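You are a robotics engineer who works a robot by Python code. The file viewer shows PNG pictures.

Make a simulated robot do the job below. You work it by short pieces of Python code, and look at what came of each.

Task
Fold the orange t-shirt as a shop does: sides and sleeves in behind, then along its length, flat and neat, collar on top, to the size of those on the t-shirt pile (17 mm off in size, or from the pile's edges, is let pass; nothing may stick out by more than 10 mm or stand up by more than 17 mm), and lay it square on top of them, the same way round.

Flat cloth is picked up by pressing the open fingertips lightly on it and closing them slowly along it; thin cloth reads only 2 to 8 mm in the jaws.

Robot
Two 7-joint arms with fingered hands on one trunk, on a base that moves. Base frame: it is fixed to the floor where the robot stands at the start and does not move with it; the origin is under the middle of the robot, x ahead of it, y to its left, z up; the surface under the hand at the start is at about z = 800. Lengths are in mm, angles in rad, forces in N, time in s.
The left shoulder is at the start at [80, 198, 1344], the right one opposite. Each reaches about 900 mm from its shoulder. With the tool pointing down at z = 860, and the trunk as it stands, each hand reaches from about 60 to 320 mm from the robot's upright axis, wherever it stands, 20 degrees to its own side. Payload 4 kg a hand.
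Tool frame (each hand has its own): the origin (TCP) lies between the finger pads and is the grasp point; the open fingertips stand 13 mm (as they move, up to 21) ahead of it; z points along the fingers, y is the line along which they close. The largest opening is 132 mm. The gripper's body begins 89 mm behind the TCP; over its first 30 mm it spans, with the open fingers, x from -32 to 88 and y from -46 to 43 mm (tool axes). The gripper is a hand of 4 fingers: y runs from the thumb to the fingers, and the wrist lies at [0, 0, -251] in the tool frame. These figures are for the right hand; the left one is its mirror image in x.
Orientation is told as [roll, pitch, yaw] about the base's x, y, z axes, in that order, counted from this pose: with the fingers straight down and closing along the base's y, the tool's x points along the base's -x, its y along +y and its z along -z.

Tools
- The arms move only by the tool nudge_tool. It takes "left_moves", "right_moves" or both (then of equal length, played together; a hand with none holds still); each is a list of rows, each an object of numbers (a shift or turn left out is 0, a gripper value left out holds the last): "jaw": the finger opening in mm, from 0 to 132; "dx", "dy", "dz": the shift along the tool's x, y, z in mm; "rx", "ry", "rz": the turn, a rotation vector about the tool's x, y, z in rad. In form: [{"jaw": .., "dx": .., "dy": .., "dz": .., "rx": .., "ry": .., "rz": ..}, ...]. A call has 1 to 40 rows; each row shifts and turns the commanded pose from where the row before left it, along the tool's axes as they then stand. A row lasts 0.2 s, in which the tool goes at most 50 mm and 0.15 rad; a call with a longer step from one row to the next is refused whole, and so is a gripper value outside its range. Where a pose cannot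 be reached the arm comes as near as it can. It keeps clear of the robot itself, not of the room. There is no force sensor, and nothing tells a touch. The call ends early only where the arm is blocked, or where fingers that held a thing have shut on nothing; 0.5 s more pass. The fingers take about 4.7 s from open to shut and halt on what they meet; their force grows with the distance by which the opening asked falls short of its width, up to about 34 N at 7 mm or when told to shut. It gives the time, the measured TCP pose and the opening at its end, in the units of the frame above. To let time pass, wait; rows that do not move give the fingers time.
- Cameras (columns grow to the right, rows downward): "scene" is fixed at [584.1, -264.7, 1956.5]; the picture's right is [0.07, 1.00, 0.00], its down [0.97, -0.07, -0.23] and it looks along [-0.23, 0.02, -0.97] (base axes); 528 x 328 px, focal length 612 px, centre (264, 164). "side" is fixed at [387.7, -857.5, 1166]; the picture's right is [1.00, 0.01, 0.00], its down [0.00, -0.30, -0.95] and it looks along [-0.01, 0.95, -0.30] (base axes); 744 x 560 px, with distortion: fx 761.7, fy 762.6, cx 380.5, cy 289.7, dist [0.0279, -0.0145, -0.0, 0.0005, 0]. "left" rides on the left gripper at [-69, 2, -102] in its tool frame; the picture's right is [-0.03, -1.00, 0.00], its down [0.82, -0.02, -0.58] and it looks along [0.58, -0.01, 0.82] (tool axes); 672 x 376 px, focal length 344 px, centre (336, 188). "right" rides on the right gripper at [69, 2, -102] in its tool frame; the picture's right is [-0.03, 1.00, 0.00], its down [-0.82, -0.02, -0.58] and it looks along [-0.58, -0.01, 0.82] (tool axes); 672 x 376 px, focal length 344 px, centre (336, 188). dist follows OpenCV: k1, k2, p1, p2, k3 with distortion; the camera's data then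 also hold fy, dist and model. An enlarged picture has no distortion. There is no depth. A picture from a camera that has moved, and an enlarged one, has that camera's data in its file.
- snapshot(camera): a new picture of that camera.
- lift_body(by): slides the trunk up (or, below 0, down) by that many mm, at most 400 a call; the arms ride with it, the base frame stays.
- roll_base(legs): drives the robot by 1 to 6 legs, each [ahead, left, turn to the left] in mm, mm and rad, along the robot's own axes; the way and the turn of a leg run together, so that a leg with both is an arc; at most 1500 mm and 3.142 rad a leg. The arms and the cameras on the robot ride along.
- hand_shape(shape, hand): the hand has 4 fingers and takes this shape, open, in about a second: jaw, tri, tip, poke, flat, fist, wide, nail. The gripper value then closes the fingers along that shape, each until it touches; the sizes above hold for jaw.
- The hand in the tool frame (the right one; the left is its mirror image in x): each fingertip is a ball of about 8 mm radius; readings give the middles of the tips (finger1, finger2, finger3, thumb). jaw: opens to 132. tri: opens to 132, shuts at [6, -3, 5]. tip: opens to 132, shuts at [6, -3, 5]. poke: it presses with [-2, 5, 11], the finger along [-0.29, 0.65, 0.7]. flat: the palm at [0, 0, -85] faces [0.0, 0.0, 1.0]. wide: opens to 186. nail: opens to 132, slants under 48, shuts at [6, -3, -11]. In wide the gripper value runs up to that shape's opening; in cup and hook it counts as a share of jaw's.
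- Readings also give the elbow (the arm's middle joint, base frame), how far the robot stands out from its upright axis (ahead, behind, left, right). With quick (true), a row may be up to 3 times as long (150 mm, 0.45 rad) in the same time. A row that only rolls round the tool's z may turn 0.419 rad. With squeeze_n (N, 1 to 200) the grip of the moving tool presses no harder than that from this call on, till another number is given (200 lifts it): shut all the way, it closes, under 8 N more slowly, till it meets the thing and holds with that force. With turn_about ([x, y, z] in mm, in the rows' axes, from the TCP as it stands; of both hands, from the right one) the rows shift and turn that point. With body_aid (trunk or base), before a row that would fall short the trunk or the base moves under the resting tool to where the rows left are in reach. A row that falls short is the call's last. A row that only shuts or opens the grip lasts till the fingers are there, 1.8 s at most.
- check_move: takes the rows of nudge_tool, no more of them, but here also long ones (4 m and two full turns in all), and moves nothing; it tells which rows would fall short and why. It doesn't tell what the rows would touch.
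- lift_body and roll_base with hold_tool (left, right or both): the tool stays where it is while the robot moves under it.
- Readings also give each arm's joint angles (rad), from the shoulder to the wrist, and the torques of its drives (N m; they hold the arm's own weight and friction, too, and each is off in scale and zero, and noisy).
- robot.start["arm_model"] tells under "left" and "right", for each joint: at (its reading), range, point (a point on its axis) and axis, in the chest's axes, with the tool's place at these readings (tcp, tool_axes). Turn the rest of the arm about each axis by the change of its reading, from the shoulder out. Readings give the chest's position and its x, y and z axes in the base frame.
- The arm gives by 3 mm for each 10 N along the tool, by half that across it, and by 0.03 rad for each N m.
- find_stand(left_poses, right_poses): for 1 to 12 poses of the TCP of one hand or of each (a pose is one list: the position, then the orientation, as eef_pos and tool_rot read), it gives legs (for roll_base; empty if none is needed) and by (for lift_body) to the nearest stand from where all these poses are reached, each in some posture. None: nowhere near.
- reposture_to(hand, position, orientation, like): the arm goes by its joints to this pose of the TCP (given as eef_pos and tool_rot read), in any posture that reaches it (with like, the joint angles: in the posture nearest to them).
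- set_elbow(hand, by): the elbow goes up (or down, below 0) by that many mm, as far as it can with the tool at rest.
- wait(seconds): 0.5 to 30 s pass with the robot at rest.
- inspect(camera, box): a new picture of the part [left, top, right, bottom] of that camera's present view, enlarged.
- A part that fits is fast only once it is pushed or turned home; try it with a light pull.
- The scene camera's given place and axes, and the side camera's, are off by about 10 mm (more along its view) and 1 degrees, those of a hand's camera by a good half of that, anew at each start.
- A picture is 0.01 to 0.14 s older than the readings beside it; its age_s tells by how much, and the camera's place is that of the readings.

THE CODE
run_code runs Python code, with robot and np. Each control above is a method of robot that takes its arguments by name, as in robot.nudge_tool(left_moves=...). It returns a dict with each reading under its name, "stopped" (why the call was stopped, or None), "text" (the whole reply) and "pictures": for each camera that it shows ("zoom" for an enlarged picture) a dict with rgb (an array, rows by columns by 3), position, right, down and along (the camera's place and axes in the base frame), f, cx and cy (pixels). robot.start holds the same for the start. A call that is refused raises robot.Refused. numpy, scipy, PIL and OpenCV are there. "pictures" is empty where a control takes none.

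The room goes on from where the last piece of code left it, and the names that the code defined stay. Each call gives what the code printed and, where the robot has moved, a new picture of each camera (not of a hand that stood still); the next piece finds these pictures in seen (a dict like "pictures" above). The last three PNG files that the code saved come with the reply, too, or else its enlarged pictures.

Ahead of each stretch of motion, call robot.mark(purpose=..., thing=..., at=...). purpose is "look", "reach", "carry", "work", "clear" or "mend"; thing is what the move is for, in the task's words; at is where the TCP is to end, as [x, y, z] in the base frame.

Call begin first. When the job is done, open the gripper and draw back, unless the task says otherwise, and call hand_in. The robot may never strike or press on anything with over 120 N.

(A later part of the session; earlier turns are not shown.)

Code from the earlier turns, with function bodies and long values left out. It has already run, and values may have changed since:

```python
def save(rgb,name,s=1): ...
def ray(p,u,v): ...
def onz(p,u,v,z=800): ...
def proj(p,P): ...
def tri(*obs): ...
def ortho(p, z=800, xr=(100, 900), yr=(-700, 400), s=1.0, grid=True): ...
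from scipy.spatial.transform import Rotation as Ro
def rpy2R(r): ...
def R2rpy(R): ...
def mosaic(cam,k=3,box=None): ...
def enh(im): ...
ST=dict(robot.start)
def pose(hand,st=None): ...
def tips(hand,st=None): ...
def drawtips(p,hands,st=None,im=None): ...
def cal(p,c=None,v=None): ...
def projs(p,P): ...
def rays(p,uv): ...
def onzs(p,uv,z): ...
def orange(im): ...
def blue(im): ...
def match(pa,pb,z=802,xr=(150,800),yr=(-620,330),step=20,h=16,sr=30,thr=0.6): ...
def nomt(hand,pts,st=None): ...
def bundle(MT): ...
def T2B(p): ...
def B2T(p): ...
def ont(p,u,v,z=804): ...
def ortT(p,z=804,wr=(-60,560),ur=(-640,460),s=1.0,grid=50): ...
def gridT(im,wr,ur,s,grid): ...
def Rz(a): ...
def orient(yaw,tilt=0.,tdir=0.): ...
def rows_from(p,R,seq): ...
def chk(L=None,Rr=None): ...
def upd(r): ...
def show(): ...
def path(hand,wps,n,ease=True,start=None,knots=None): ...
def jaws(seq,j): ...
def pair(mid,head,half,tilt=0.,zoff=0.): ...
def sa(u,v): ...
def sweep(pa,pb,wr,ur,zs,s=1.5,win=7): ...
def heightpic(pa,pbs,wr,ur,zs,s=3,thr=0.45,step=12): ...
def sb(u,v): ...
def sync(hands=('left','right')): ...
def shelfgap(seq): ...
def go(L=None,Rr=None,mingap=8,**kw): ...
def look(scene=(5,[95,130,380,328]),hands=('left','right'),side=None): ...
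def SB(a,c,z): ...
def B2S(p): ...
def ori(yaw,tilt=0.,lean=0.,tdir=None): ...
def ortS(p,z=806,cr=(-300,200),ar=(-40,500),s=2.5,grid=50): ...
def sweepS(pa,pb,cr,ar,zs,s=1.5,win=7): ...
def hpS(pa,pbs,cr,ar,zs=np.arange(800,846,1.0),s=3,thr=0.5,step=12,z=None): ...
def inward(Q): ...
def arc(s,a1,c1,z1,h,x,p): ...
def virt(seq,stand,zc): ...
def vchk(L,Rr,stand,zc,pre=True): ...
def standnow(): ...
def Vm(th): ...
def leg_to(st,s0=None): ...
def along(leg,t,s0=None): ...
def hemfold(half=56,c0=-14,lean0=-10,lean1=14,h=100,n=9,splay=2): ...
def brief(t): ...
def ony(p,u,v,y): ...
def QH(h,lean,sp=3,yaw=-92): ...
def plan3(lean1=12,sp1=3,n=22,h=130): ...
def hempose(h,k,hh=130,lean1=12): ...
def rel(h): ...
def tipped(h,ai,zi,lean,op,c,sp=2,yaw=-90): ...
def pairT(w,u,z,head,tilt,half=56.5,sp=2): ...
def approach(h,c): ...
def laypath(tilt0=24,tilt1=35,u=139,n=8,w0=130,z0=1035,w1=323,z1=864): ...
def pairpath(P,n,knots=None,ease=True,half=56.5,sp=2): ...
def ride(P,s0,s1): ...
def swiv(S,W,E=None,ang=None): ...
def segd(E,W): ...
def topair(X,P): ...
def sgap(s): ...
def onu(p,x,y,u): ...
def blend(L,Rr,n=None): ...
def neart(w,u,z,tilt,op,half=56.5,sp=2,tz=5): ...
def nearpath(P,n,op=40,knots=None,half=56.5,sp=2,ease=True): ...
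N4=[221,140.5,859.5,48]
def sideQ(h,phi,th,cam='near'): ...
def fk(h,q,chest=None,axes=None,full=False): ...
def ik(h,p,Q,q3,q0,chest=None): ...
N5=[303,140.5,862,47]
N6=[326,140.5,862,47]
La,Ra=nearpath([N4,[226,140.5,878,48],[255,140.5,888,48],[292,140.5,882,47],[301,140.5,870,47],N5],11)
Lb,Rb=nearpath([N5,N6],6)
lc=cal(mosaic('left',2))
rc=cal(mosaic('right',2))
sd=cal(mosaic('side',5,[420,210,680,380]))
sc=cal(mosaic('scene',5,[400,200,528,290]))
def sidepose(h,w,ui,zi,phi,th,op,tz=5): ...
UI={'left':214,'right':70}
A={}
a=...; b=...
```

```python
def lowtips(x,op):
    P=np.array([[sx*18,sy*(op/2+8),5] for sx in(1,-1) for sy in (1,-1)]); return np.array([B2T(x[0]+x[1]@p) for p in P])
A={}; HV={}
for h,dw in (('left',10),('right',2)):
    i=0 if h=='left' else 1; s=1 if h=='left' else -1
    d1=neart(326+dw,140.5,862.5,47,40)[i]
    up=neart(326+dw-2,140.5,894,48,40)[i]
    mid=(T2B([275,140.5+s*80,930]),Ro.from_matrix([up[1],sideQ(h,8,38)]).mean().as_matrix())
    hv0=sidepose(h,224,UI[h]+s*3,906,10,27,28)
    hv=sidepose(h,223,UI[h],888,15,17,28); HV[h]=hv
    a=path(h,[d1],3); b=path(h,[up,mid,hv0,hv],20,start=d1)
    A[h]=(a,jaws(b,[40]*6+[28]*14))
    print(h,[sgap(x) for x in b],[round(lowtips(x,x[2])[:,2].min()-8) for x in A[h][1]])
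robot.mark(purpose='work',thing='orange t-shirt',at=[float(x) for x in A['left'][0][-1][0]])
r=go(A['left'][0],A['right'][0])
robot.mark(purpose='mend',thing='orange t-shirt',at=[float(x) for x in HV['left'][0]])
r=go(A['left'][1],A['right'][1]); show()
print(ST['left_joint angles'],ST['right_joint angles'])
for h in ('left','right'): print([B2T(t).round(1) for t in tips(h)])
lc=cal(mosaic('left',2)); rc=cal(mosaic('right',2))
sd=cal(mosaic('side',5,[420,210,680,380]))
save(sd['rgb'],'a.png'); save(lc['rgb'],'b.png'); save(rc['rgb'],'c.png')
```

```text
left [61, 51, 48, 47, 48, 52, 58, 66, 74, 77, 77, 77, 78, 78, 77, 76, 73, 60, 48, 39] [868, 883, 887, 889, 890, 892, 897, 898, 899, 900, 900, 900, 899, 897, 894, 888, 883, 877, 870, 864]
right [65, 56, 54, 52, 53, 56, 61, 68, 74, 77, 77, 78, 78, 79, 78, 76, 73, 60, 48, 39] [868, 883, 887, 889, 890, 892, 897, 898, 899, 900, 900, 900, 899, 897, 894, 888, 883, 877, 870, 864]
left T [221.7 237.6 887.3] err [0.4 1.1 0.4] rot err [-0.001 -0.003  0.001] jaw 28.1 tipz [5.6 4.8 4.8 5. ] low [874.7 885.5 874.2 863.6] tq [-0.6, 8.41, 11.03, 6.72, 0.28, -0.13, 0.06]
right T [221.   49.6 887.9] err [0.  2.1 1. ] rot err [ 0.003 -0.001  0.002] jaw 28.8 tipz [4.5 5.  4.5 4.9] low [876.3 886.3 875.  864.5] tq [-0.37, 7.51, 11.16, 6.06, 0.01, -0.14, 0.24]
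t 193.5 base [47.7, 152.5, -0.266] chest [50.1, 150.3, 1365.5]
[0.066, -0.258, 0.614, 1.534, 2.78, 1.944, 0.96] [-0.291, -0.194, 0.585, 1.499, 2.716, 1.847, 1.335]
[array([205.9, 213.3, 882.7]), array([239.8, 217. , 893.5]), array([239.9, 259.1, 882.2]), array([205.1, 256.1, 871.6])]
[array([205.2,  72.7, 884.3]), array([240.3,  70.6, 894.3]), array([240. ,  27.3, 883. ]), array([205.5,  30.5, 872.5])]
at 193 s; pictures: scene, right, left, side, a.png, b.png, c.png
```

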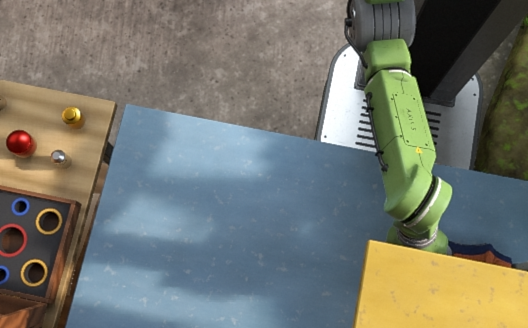

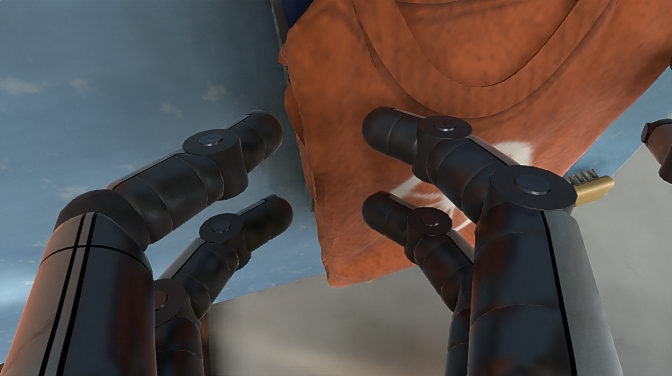

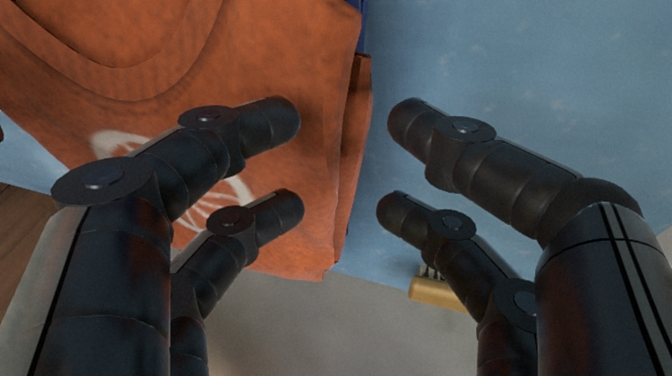

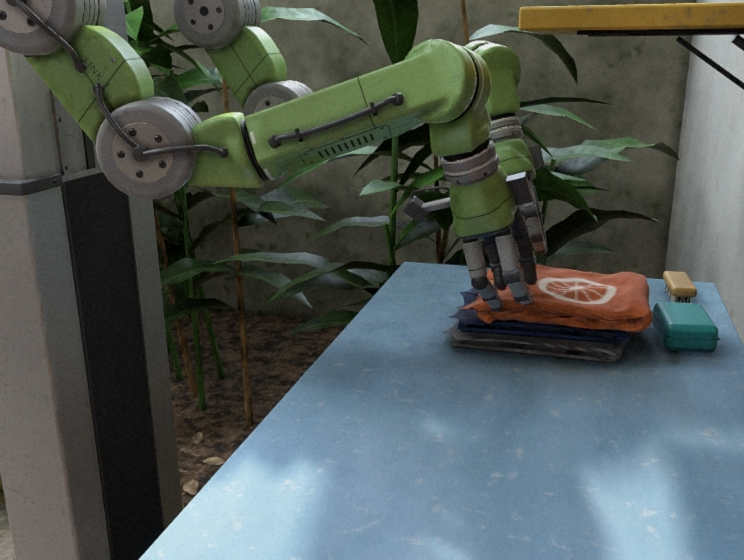

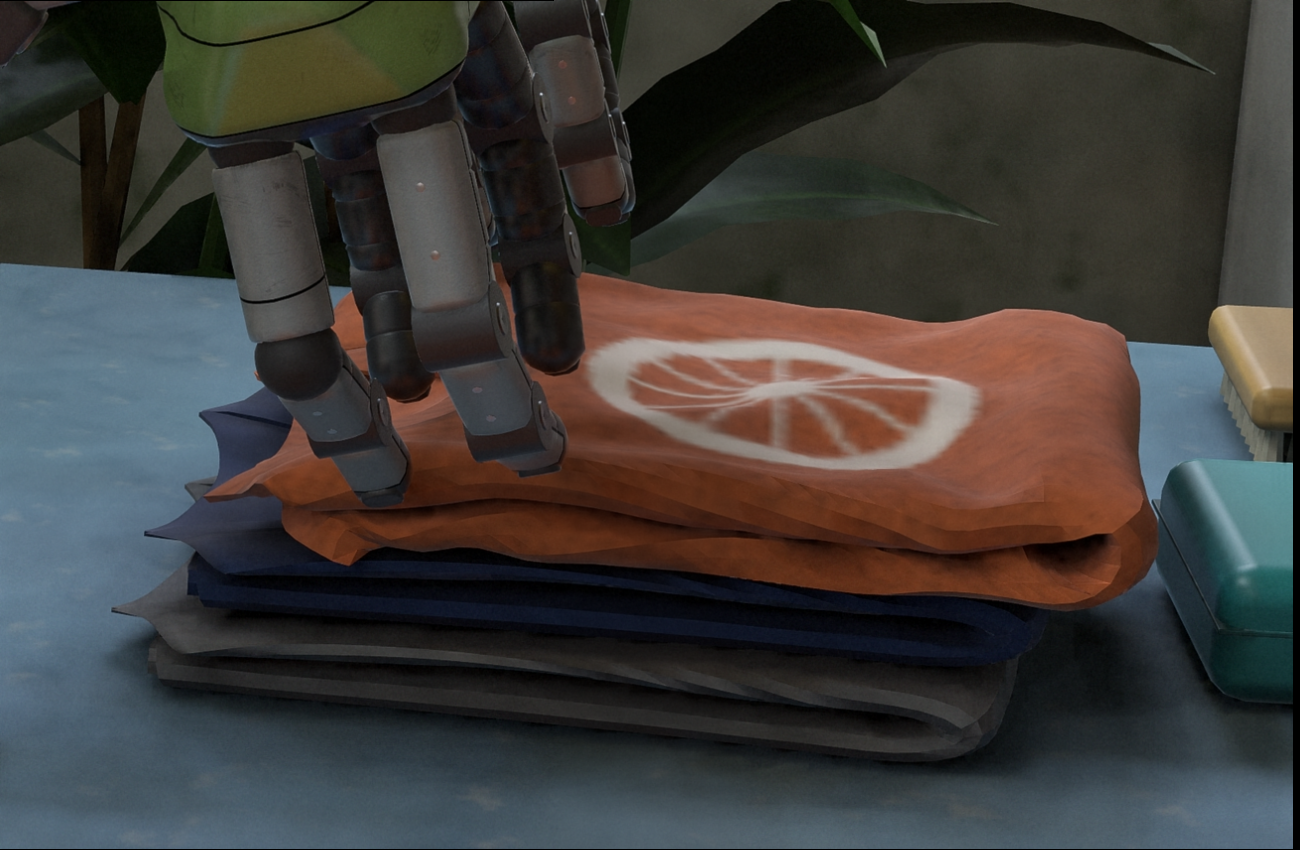

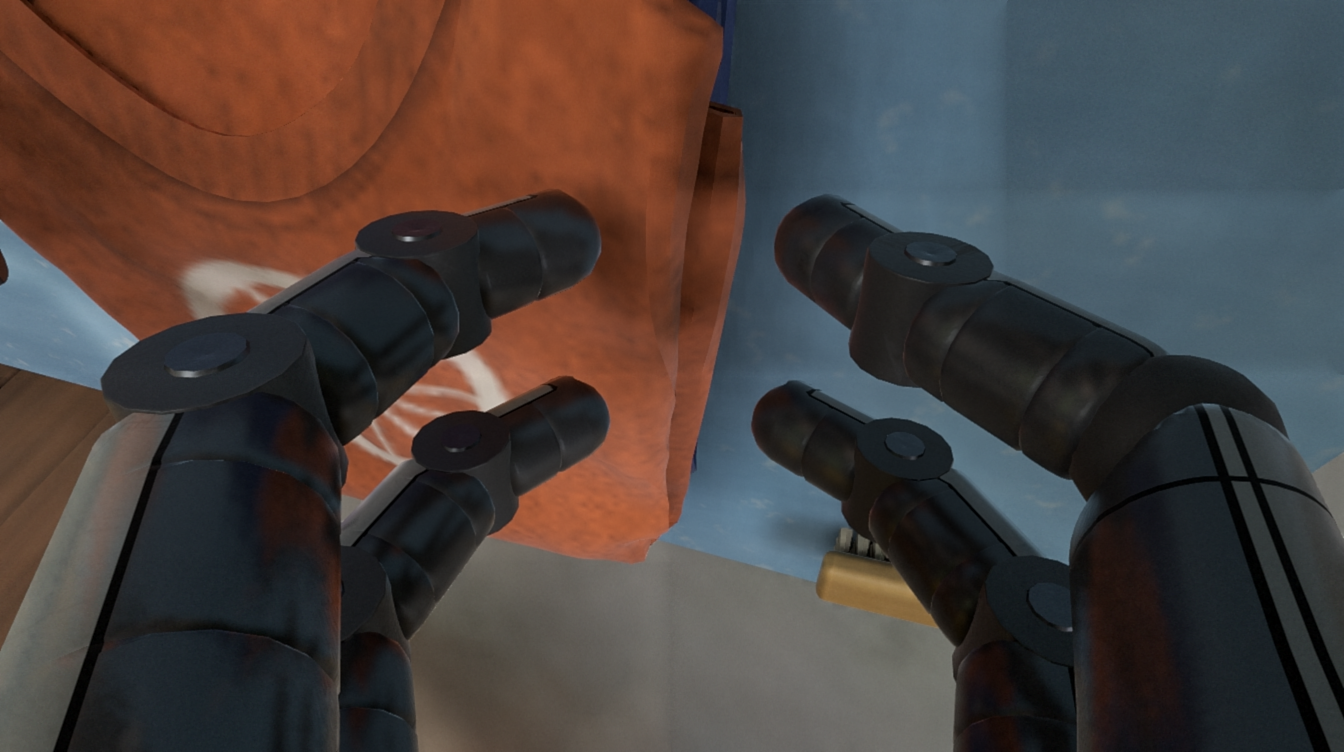

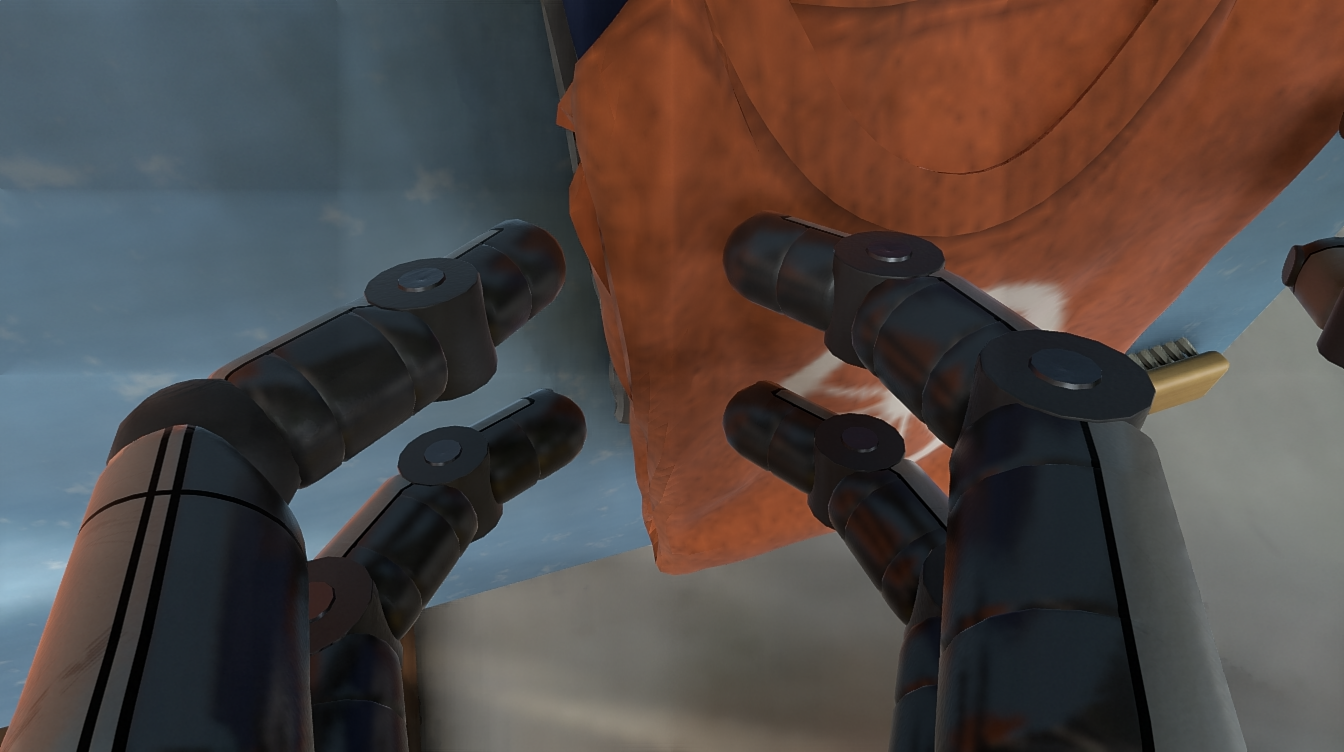

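```python
for nm,x,y,u in [('neck tip R',205,498,74),('apex',1158,530,58),('apex far',1140,400,190),('nose top',1090,470,75),('far top',1040,309,222)]:
    print(nm,onu(sd,x,y,u))
a=ortT(lc,847,(160,330),(170,280),5,10); b=ortT(rc,847,(160,330),(10,120),5,10)
save(np.hstack([b,a]),'a.png'); print(B2T(lc['position']),B2T(rc['position']))
sc=cal(mosaic('scene',5,[400,200,528,290])); save(ortT(sc,840,(110,200),(20,260),5,10),'b.png')
LP5,RP5,SD5=lc,rc,sd
```

```text
neck tip R [157.4  74.  845.2]
apex [379.2  58.  862.6]
apex far [383.1 190.  852.4]
nose top [364.4  75.  870.1]
far top [357.9 222.  866. ]
[129.42835996 254.4568864  960.6654537 ] [123.34705763  33.96918922 965.07226504]
at 193 s; pictures: a.png, b.png
```

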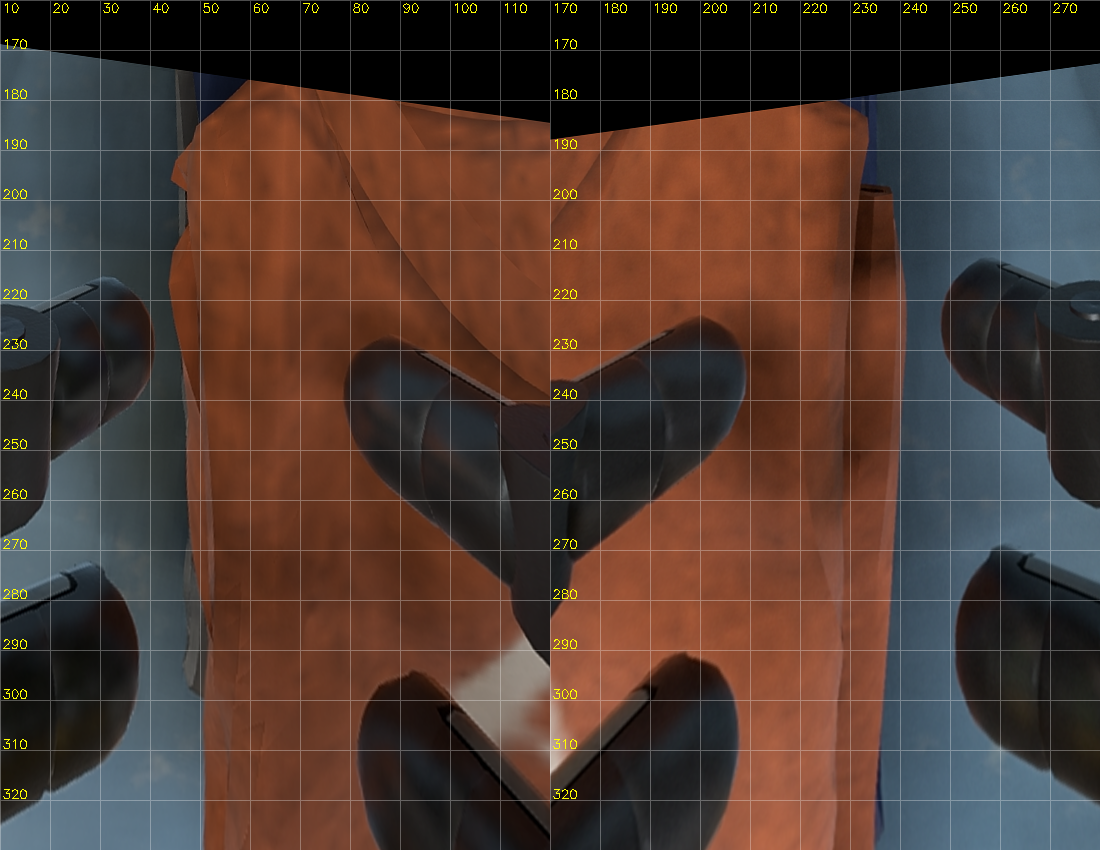

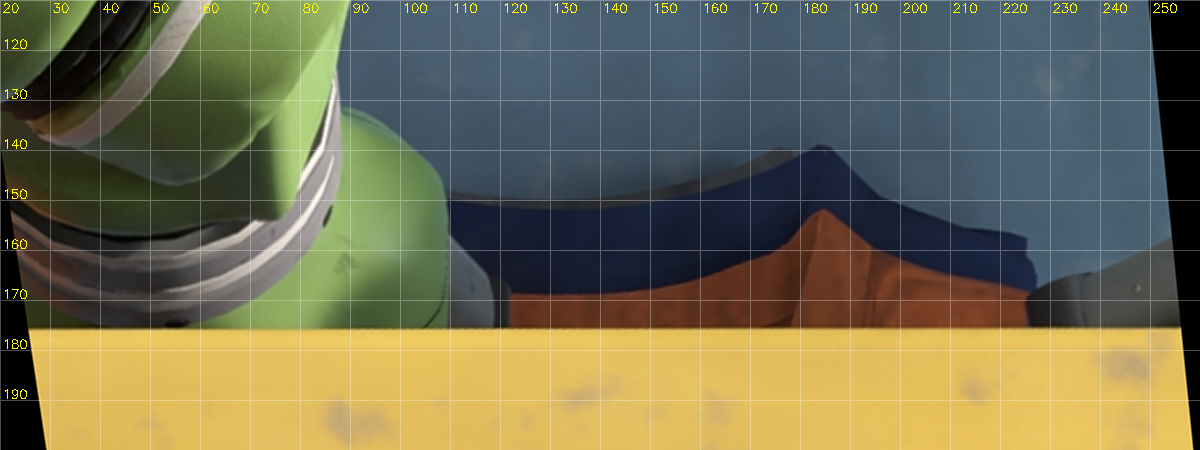

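```python
UI={'left':213.5,'right':69}; ZS={'left':858,'right':857.3}
G={h:sidepose(h,226,UI[h],ZS[h],19,7,28) for h in UI}
L=path('left',[G['left']],6); Rr=path('right',[G['right']],6)
print([sgap(x) for x in L],shelfgap(L))
robot.mark(purpose='mend',thing='orange t-shirt',at=[float(x) for x in G['left'][0]])
r=go(L,Rr); show()
print(ST['left_joint angles'],ST['right_joint angles'])
for h in ('left','right'): print([B2T(t).round(1) for t in tips(h)])
lc=cal(mosaic('left',2)); rc=cal(mosaic('right',2))
sd=cal(mosaic('side',5,[420,210,680,380]))
save(sd['rgb'],'a.png'); save(lc['rgb'],'b.png'); save(rc['rgb'],'c.png')
```

```text
[36, 32, 29, 28, 28, 29] [28, 23, 20, 18, 18, 18]
left T [225.5 236.7 858. ] err [0.3 0.7 2.5] rot err [-0.001  0.001  0.002] jaw 28.4 tipz [5.6 4.8 4.8 5. ] low [849.9 854.5 840.3 836. ] tq [-0.21, 9.11, 9.24, 5.27, 0.11, -0.17, -0.01]
right T [225.3  48.  857.8] err [0.3 1.4 3. ] rot err [ 0.003 -0.006  0.   ] jaw 29.2 tipz [4.8 5.  4.5 4.9] low [850.5 854.6 840.3 835.7] tq [-0.01, 8.07, 9.55, 4.37, 0.0, 0.18, 0.17]
t 195.1 base [47.7, 152.5, -0.266] chest [49.6, 150.2, 1365.7]
[0.105, -0.094, 0.572, 1.302, 2.786, 2.068, 0.845] [-0.209, -0.054, 0.529, 1.307, 2.819, 1.922, 1.21]
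[array([208.2, 213.1, 857.9]), array([243.5, 215.6, 862.5]), array([243.5, 256.8, 848.3]), array([207.3, 255. , 844. ])]
[array([208.3,  71.2, 858.5]), array([244.5,  69.6, 862.6]), array([244.2,  27.3, 848.3]), array([208.3,  29.2, 843.7])]
at 196 s; pictures: scene, right, left, side, a.png, b.png, c.png
```

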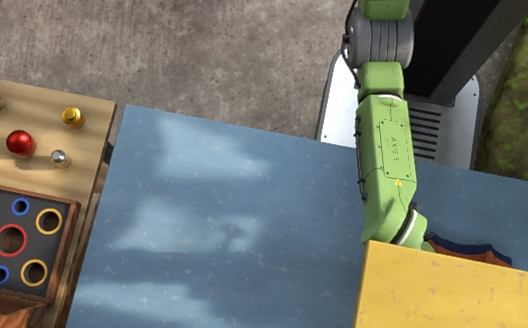

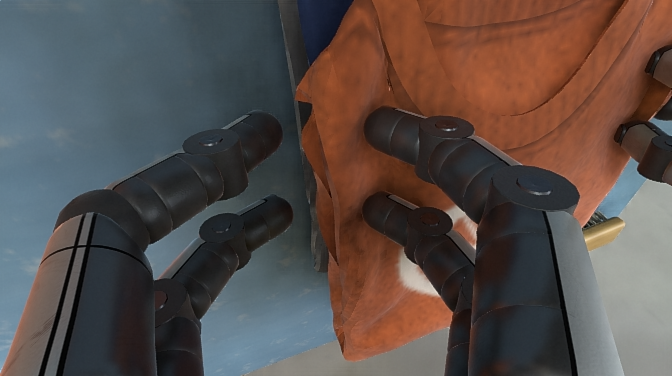

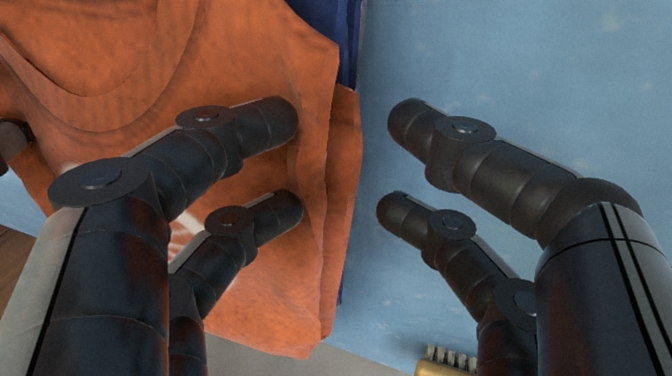

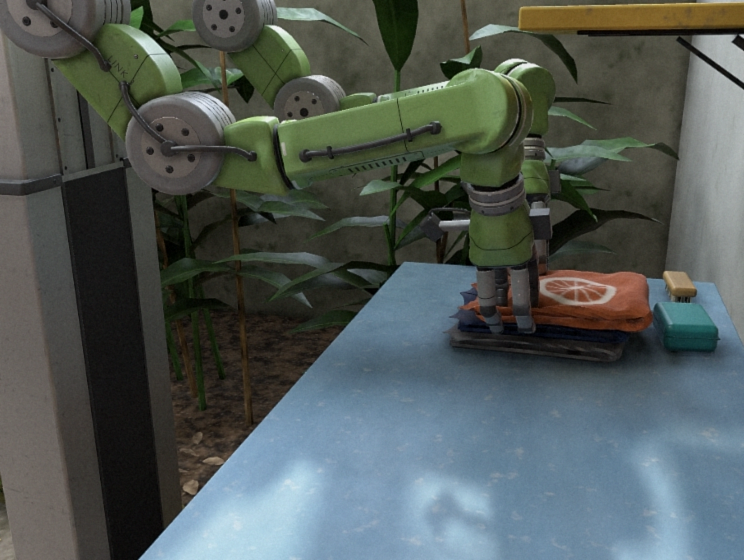

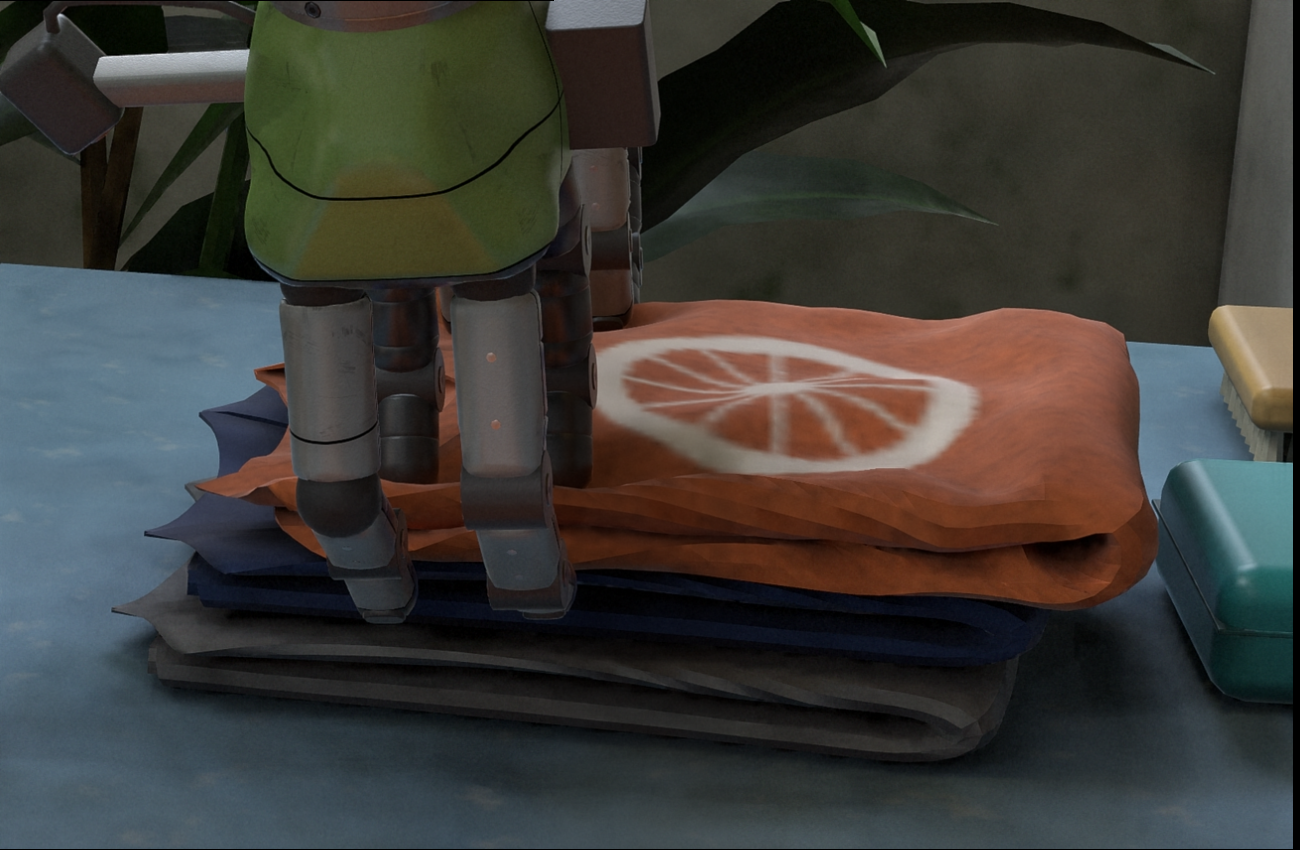

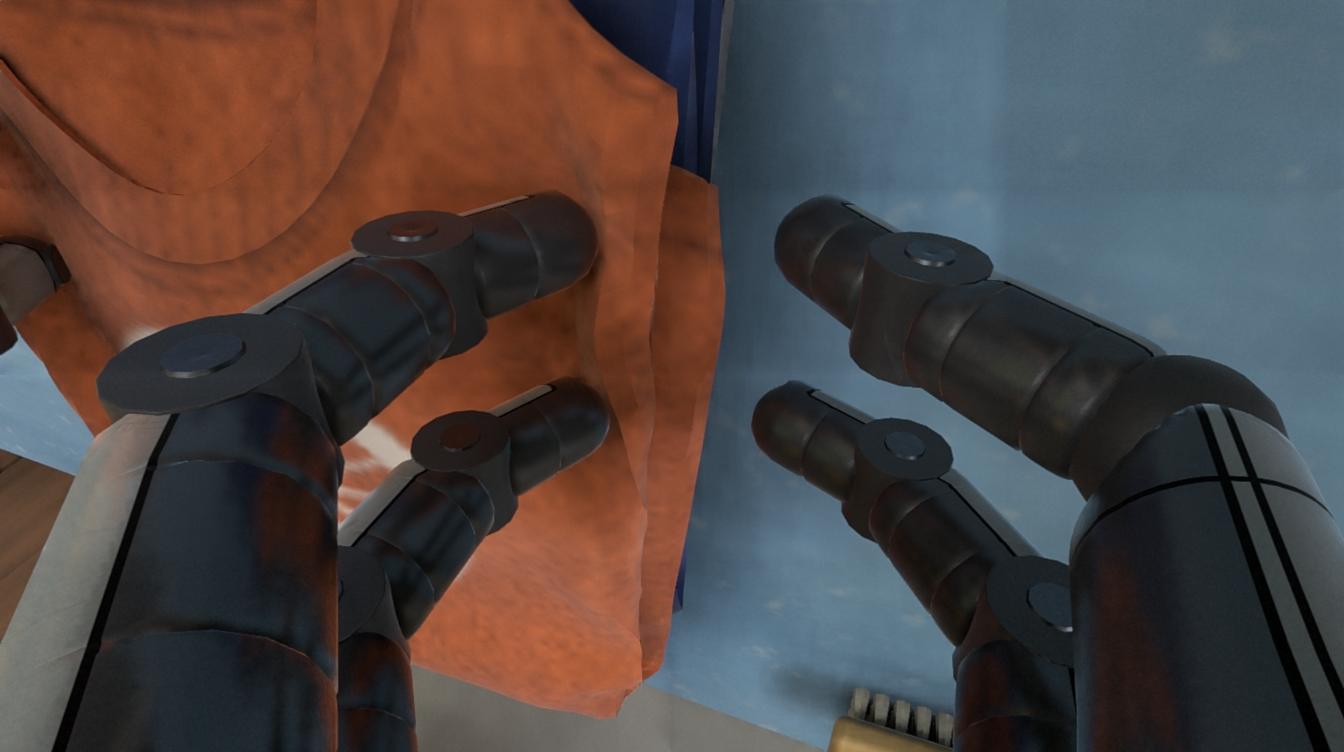

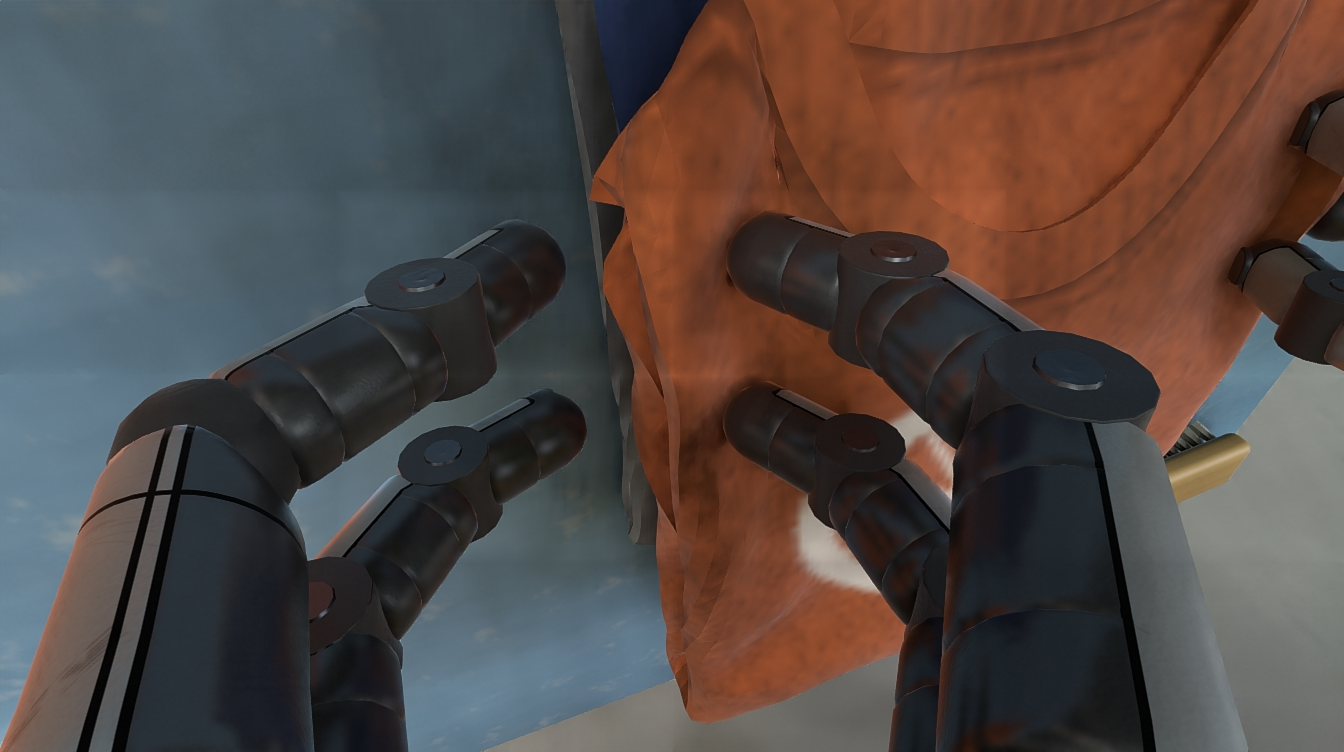

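```python
seq=[(24,24),(20,20),(16,16),(12,12),(8,8),(8,0)]
S={h:[sidepose(h,226,UI[h],ZS[h]-0.5,19,7,oe)+(j,) for oe,j in seq] for h in UI}
print([B2T(x[0]).round(1) for x in S['right']],[sgap(x) for x in S['left']])
r=go(S['left'],S['right'],squeeze_n=18); show()
for h in ('left','right'): print([B2T(t).round(1) for t in tips(h)])
lc=cal(mosaic('left',2)); rc=cal(mosaic('right',2))
sd=cal(mosaic('side',5,[420,210,680,380]))
save(sd['rgb'],'a.png'); save(lc['rgb'],'b.png'); save(rc['rgb'],'c.png')
```

```text
[array([225.4,  48.5, 855. ]), array([225.4,  50.4, 855.6]), array([225.4,  52.3, 856.3]), array([225.4,  54.1, 856.9]), array([225.4,  56. , 857.6]), array([225.4,  56. , 857.6])] [29, 28, 28, 27, 26, 26]
left T [226.  226.5 861. ] err [ 0.6 -0.1  2.7] rot err [-0.005  0.002 -0.   ] jaw 7.9 tipz [2.6 3.1 3.4 3.1] low [852.2 854.4 849.  846. ] tq [0.4, 9.02, 9.35, 4.8, -0.34, -0.33, 0.03]
right T [224.9  58.4 860.6] err [0.2 2.4 3. ] rot err [ 0.003 -0.006  0.002] jaw 8.6 tipz [3.7 3.9 3.3 3.2] low [850.6 854.2 849.2 845.1] tq [0.53, 7.57, 8.85, 4.0, -0.57, -0.13, 0.23]
t 197.6 base [47.7, 152.5, -0.266] chest [49.3, 150.3, 1365.6]
[array([208.7, 214.4, 860.2]), array([244.2, 219.8, 862.4]), array([244.5, 234.3, 857. ]), array([207.8, 230.3, 854. ])]
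[array([207.3,  70.6, 858.6]), array([243.8,  67.7, 862.2]), array([243.5,  51.5, 857.2]), array([207.2,  53.5, 853.1])]
at 198 s; pictures: scene, right, left, side, a.png, b.png, c.png
```

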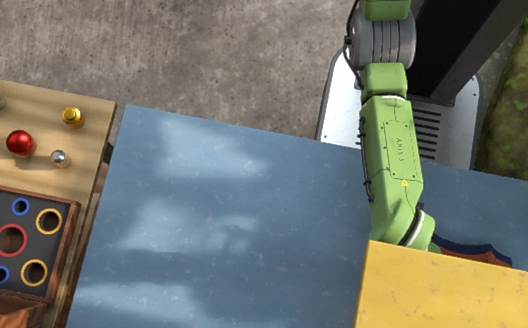

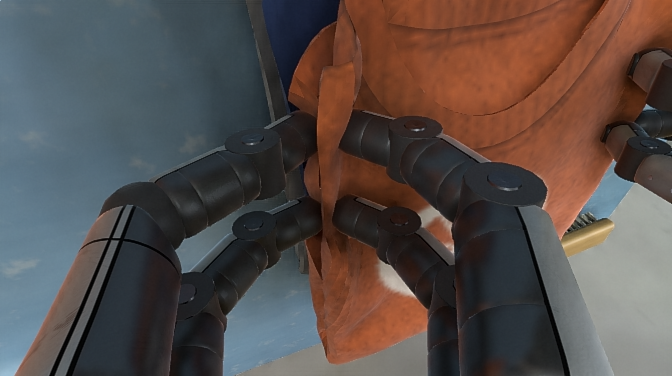

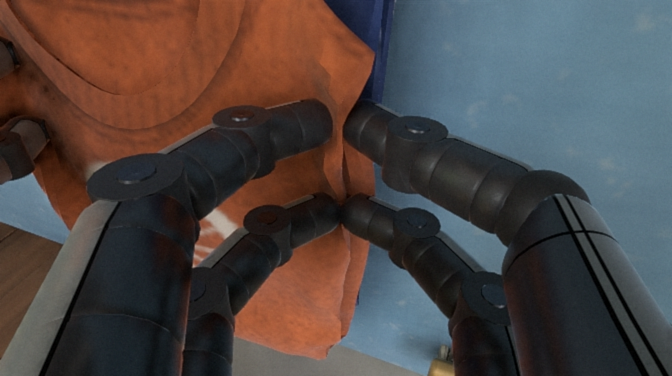

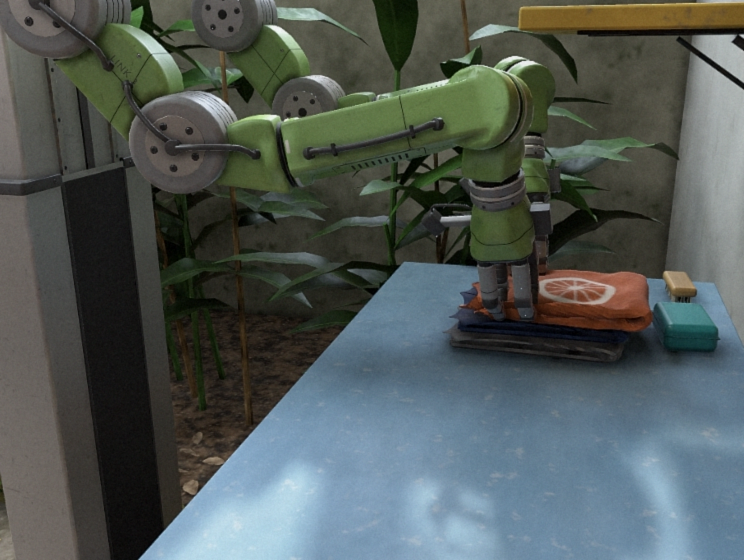

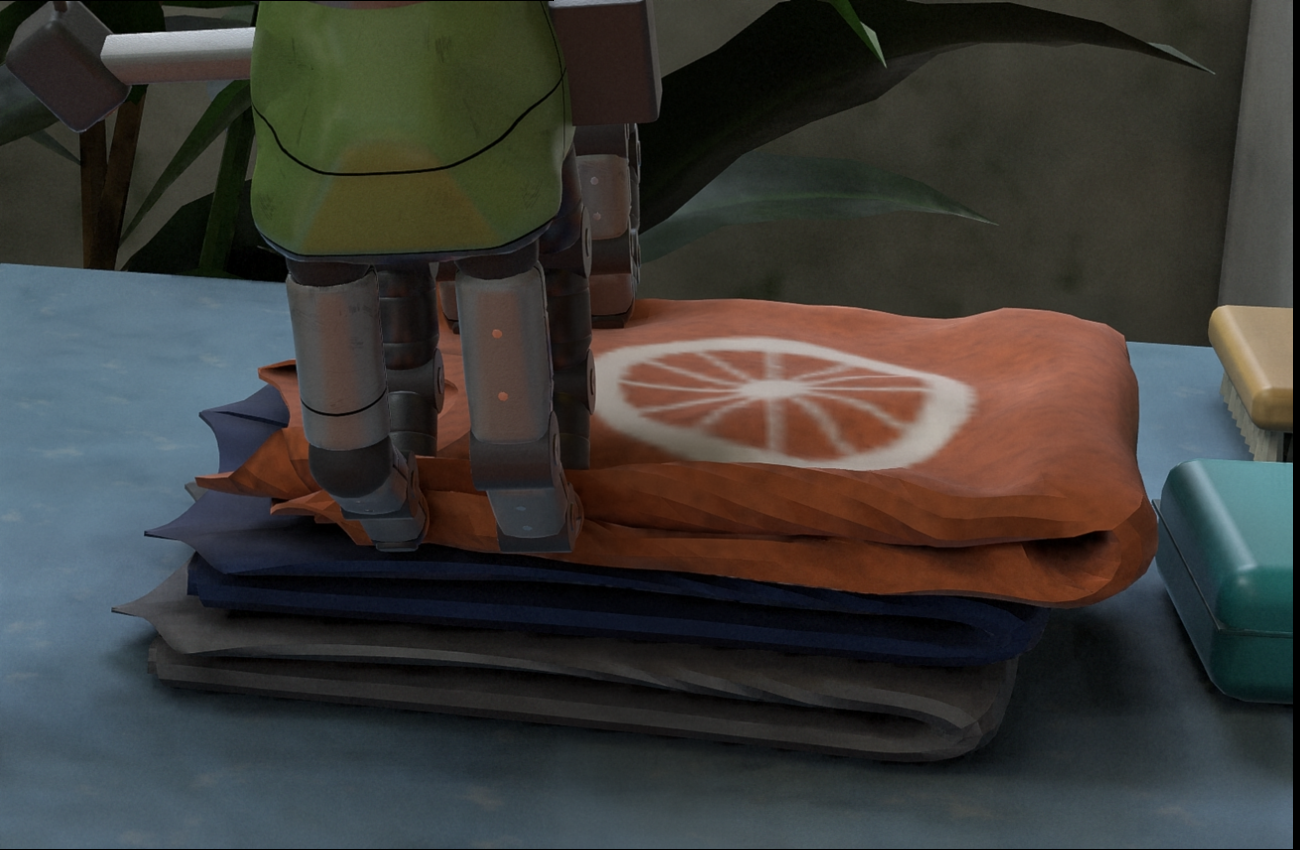

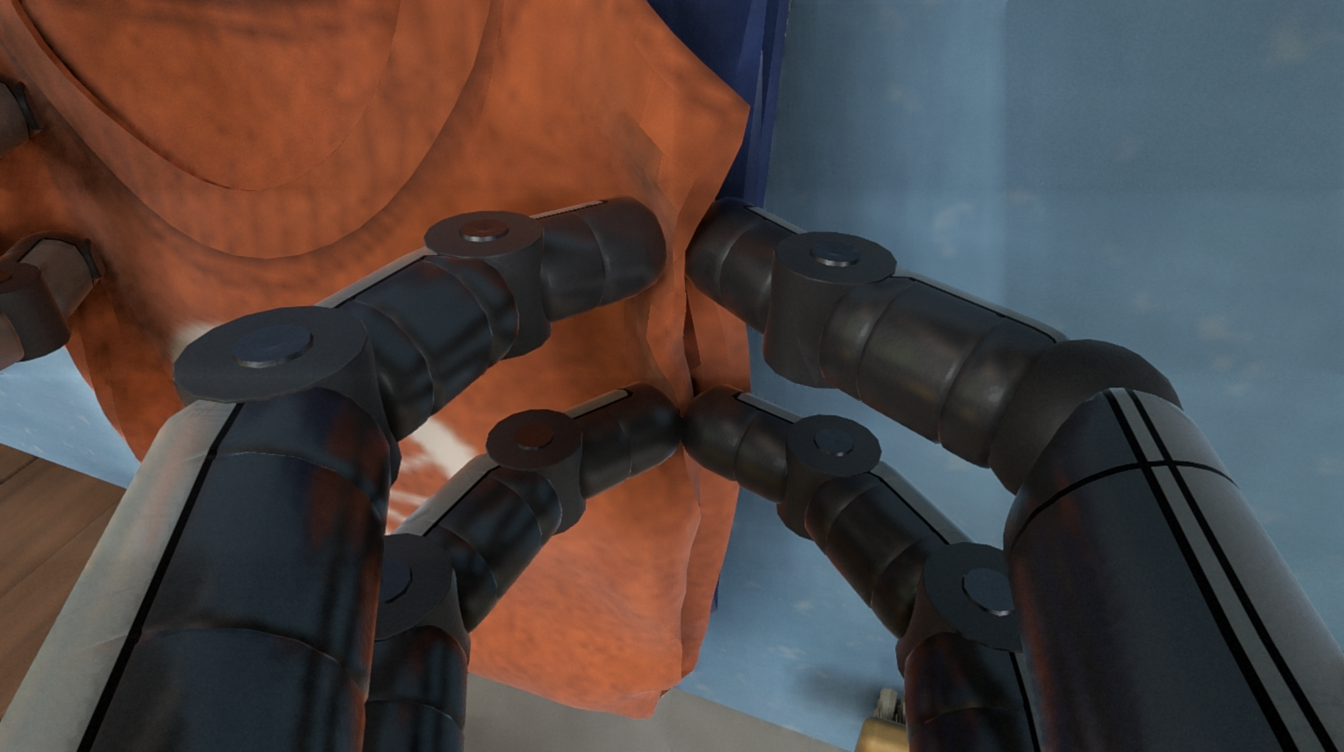

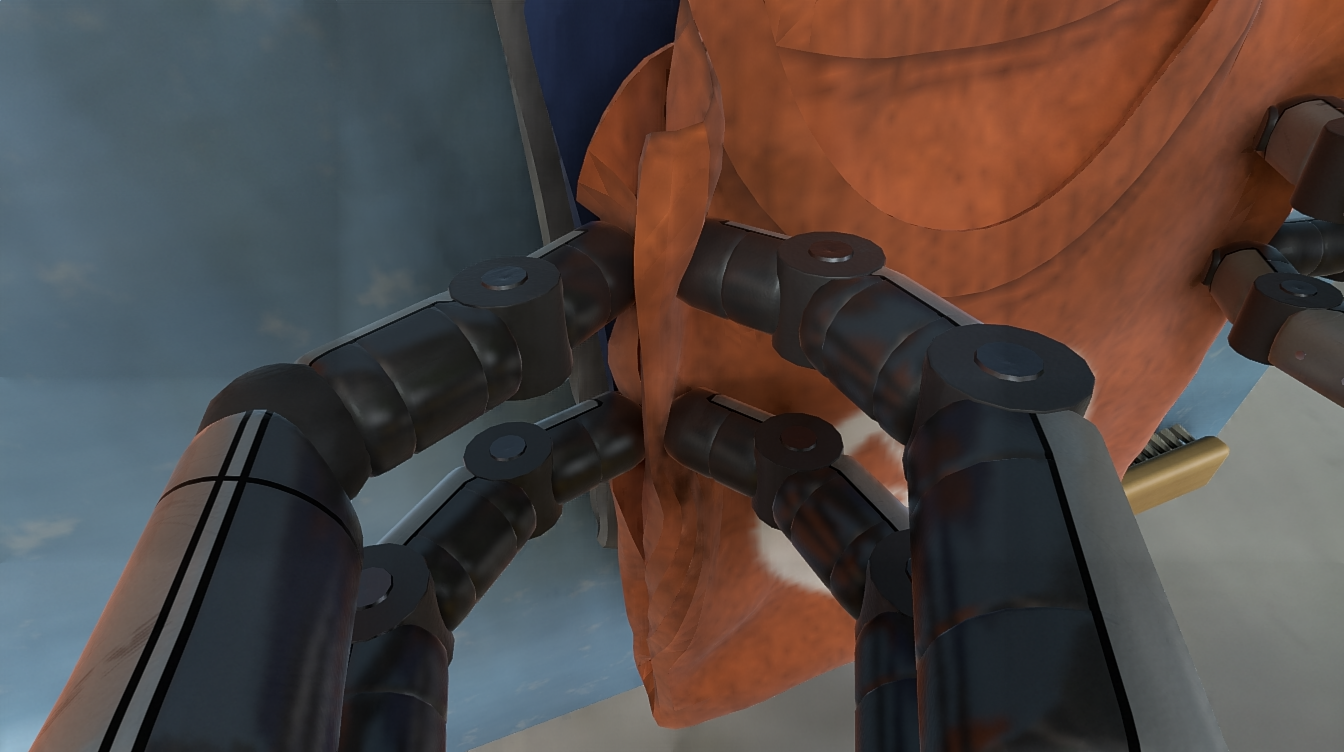

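```python
def outpose(h,w,do,zo,op,phi=19,th=7,tz=5):
    """pose with the middle of the outer fingertips do mm outside the navy shirt's side edge, at height zo"""
    Q=sideQ(h,phi,th); e=T2B([0,1,0])-T2B([0,0,0]); s=1 if h=='left' else -1
    yo=Q[:,1]*np.sign(Q[:,1]@e*s); u={'left':231,'right':54}[h]+s*do
    return (T2B([w,u+{'left':-0.7,'right':-1.4}[h],zo])-yo*(op/2+8)-Q[:,2]*tz,Q)
seq=[(6,852,8,14),(10,853,14,20),(13,855,20,26),(15,856,26,32),(17,855,32,38),(18,854,38,44),(19,852,44,50),(19,849,50,56),(19,846,56,60),(19,841,60,60),(19,836,60,60),(19,833,60,60)]
S={h:[outpose(h,226,do,zo,oe)+(j,) for do,zo,oe,j in seq] for h in UI}
print([B2T(x[0]).round().tolist() for x in S['right']],[sgap(x) for x in S['left']])
print(lowtips(S['right'][-1],60).round(),lowtips(S['left'][-1],60).round())
robot.mark(purpose='mend',thing='orange t-shirt',at=[float(x) for x in S['left'][-1][0]])
r=go(S['left'],S['right']); show()
for h in ('left','right'): print([B2T(t).round(1) for t in tips(h)])
lc=cal(mosaic('left',2)); rc=cal(mosaic('right',2))
sd=cal(mosaic('side',5,[420,210,680,380]))
save(sd['rgb'],'a.png'); save(lc['rgb'],'b.png'); save(rc['rgb'],'c.png')
```

```text
[[225.0, 56.0, 861.0], [225.0, 55.0, 863.0], [225.0, 55.0, 866.0], [225.0, 56.0, 868.0], [225.0, 57.0, 868.0], [225.0, 59.0, 867.0], [225.0, 60.0, 866.0], [225.0, 63.0, 864.0], [225.0, 66.0, 862.0], [225.0, 68.0, 858.0], [225.0, 68.0, 853.0], [225.0, 68.0, 850.0]] [24, 22, 20, 18, 18, 18, 19, 21, 23, 27, 31, 34]
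[[208. 106. 856.]
 [208.  34. 831.]
 [244. 105. 860.]
 [244.  33. 835.]] [[244. 178. 860.]
 [244. 250. 835.]
 [208. 177. 856.]
 [208. 249. 831.]]
left T [225.9 216.2 852.2] err [0.9 1.1 2.1] rot err [-0.006 -0.     0.001] jaw 59.4 tipz [5.3 4.7 4.7 5.6] low [849.7 854.3 829.4 824.2] tq [-0.16, 9.07, 9.46, 5.14, 0.32, -0.04, -0.05]
right T [224.9  69.4 852.1] err [-0.1  1.5  2. ] rot err [ 0.001 -0.007  0.   ] jaw 59.4 tipz [4.5 5.6 4.7 4.9] low [850.1 853.3 829.3 825.1] tq [-0.13, 8.78, 9.86, 4.8, 0.18, 0.05, 0.23]
t 200.9 base [47.7, 152.5, -0.266] chest [49.6, 150.5, 1365.6]
[array([208.7, 177.8, 857.7]), array([244.1, 180. , 862.3]), array([244.7, 251. , 837.4]), array([208.1, 249.6, 832.2])]
[array([207.7, 107.1, 858.1]), array([243.4, 105.8, 861.3]), array([243.9,  33.7, 837.3]), array([208.1,  36.5, 833.1])]
at 201 s; pictures: scene, right, left, side, a.png, b.png, c.png
```

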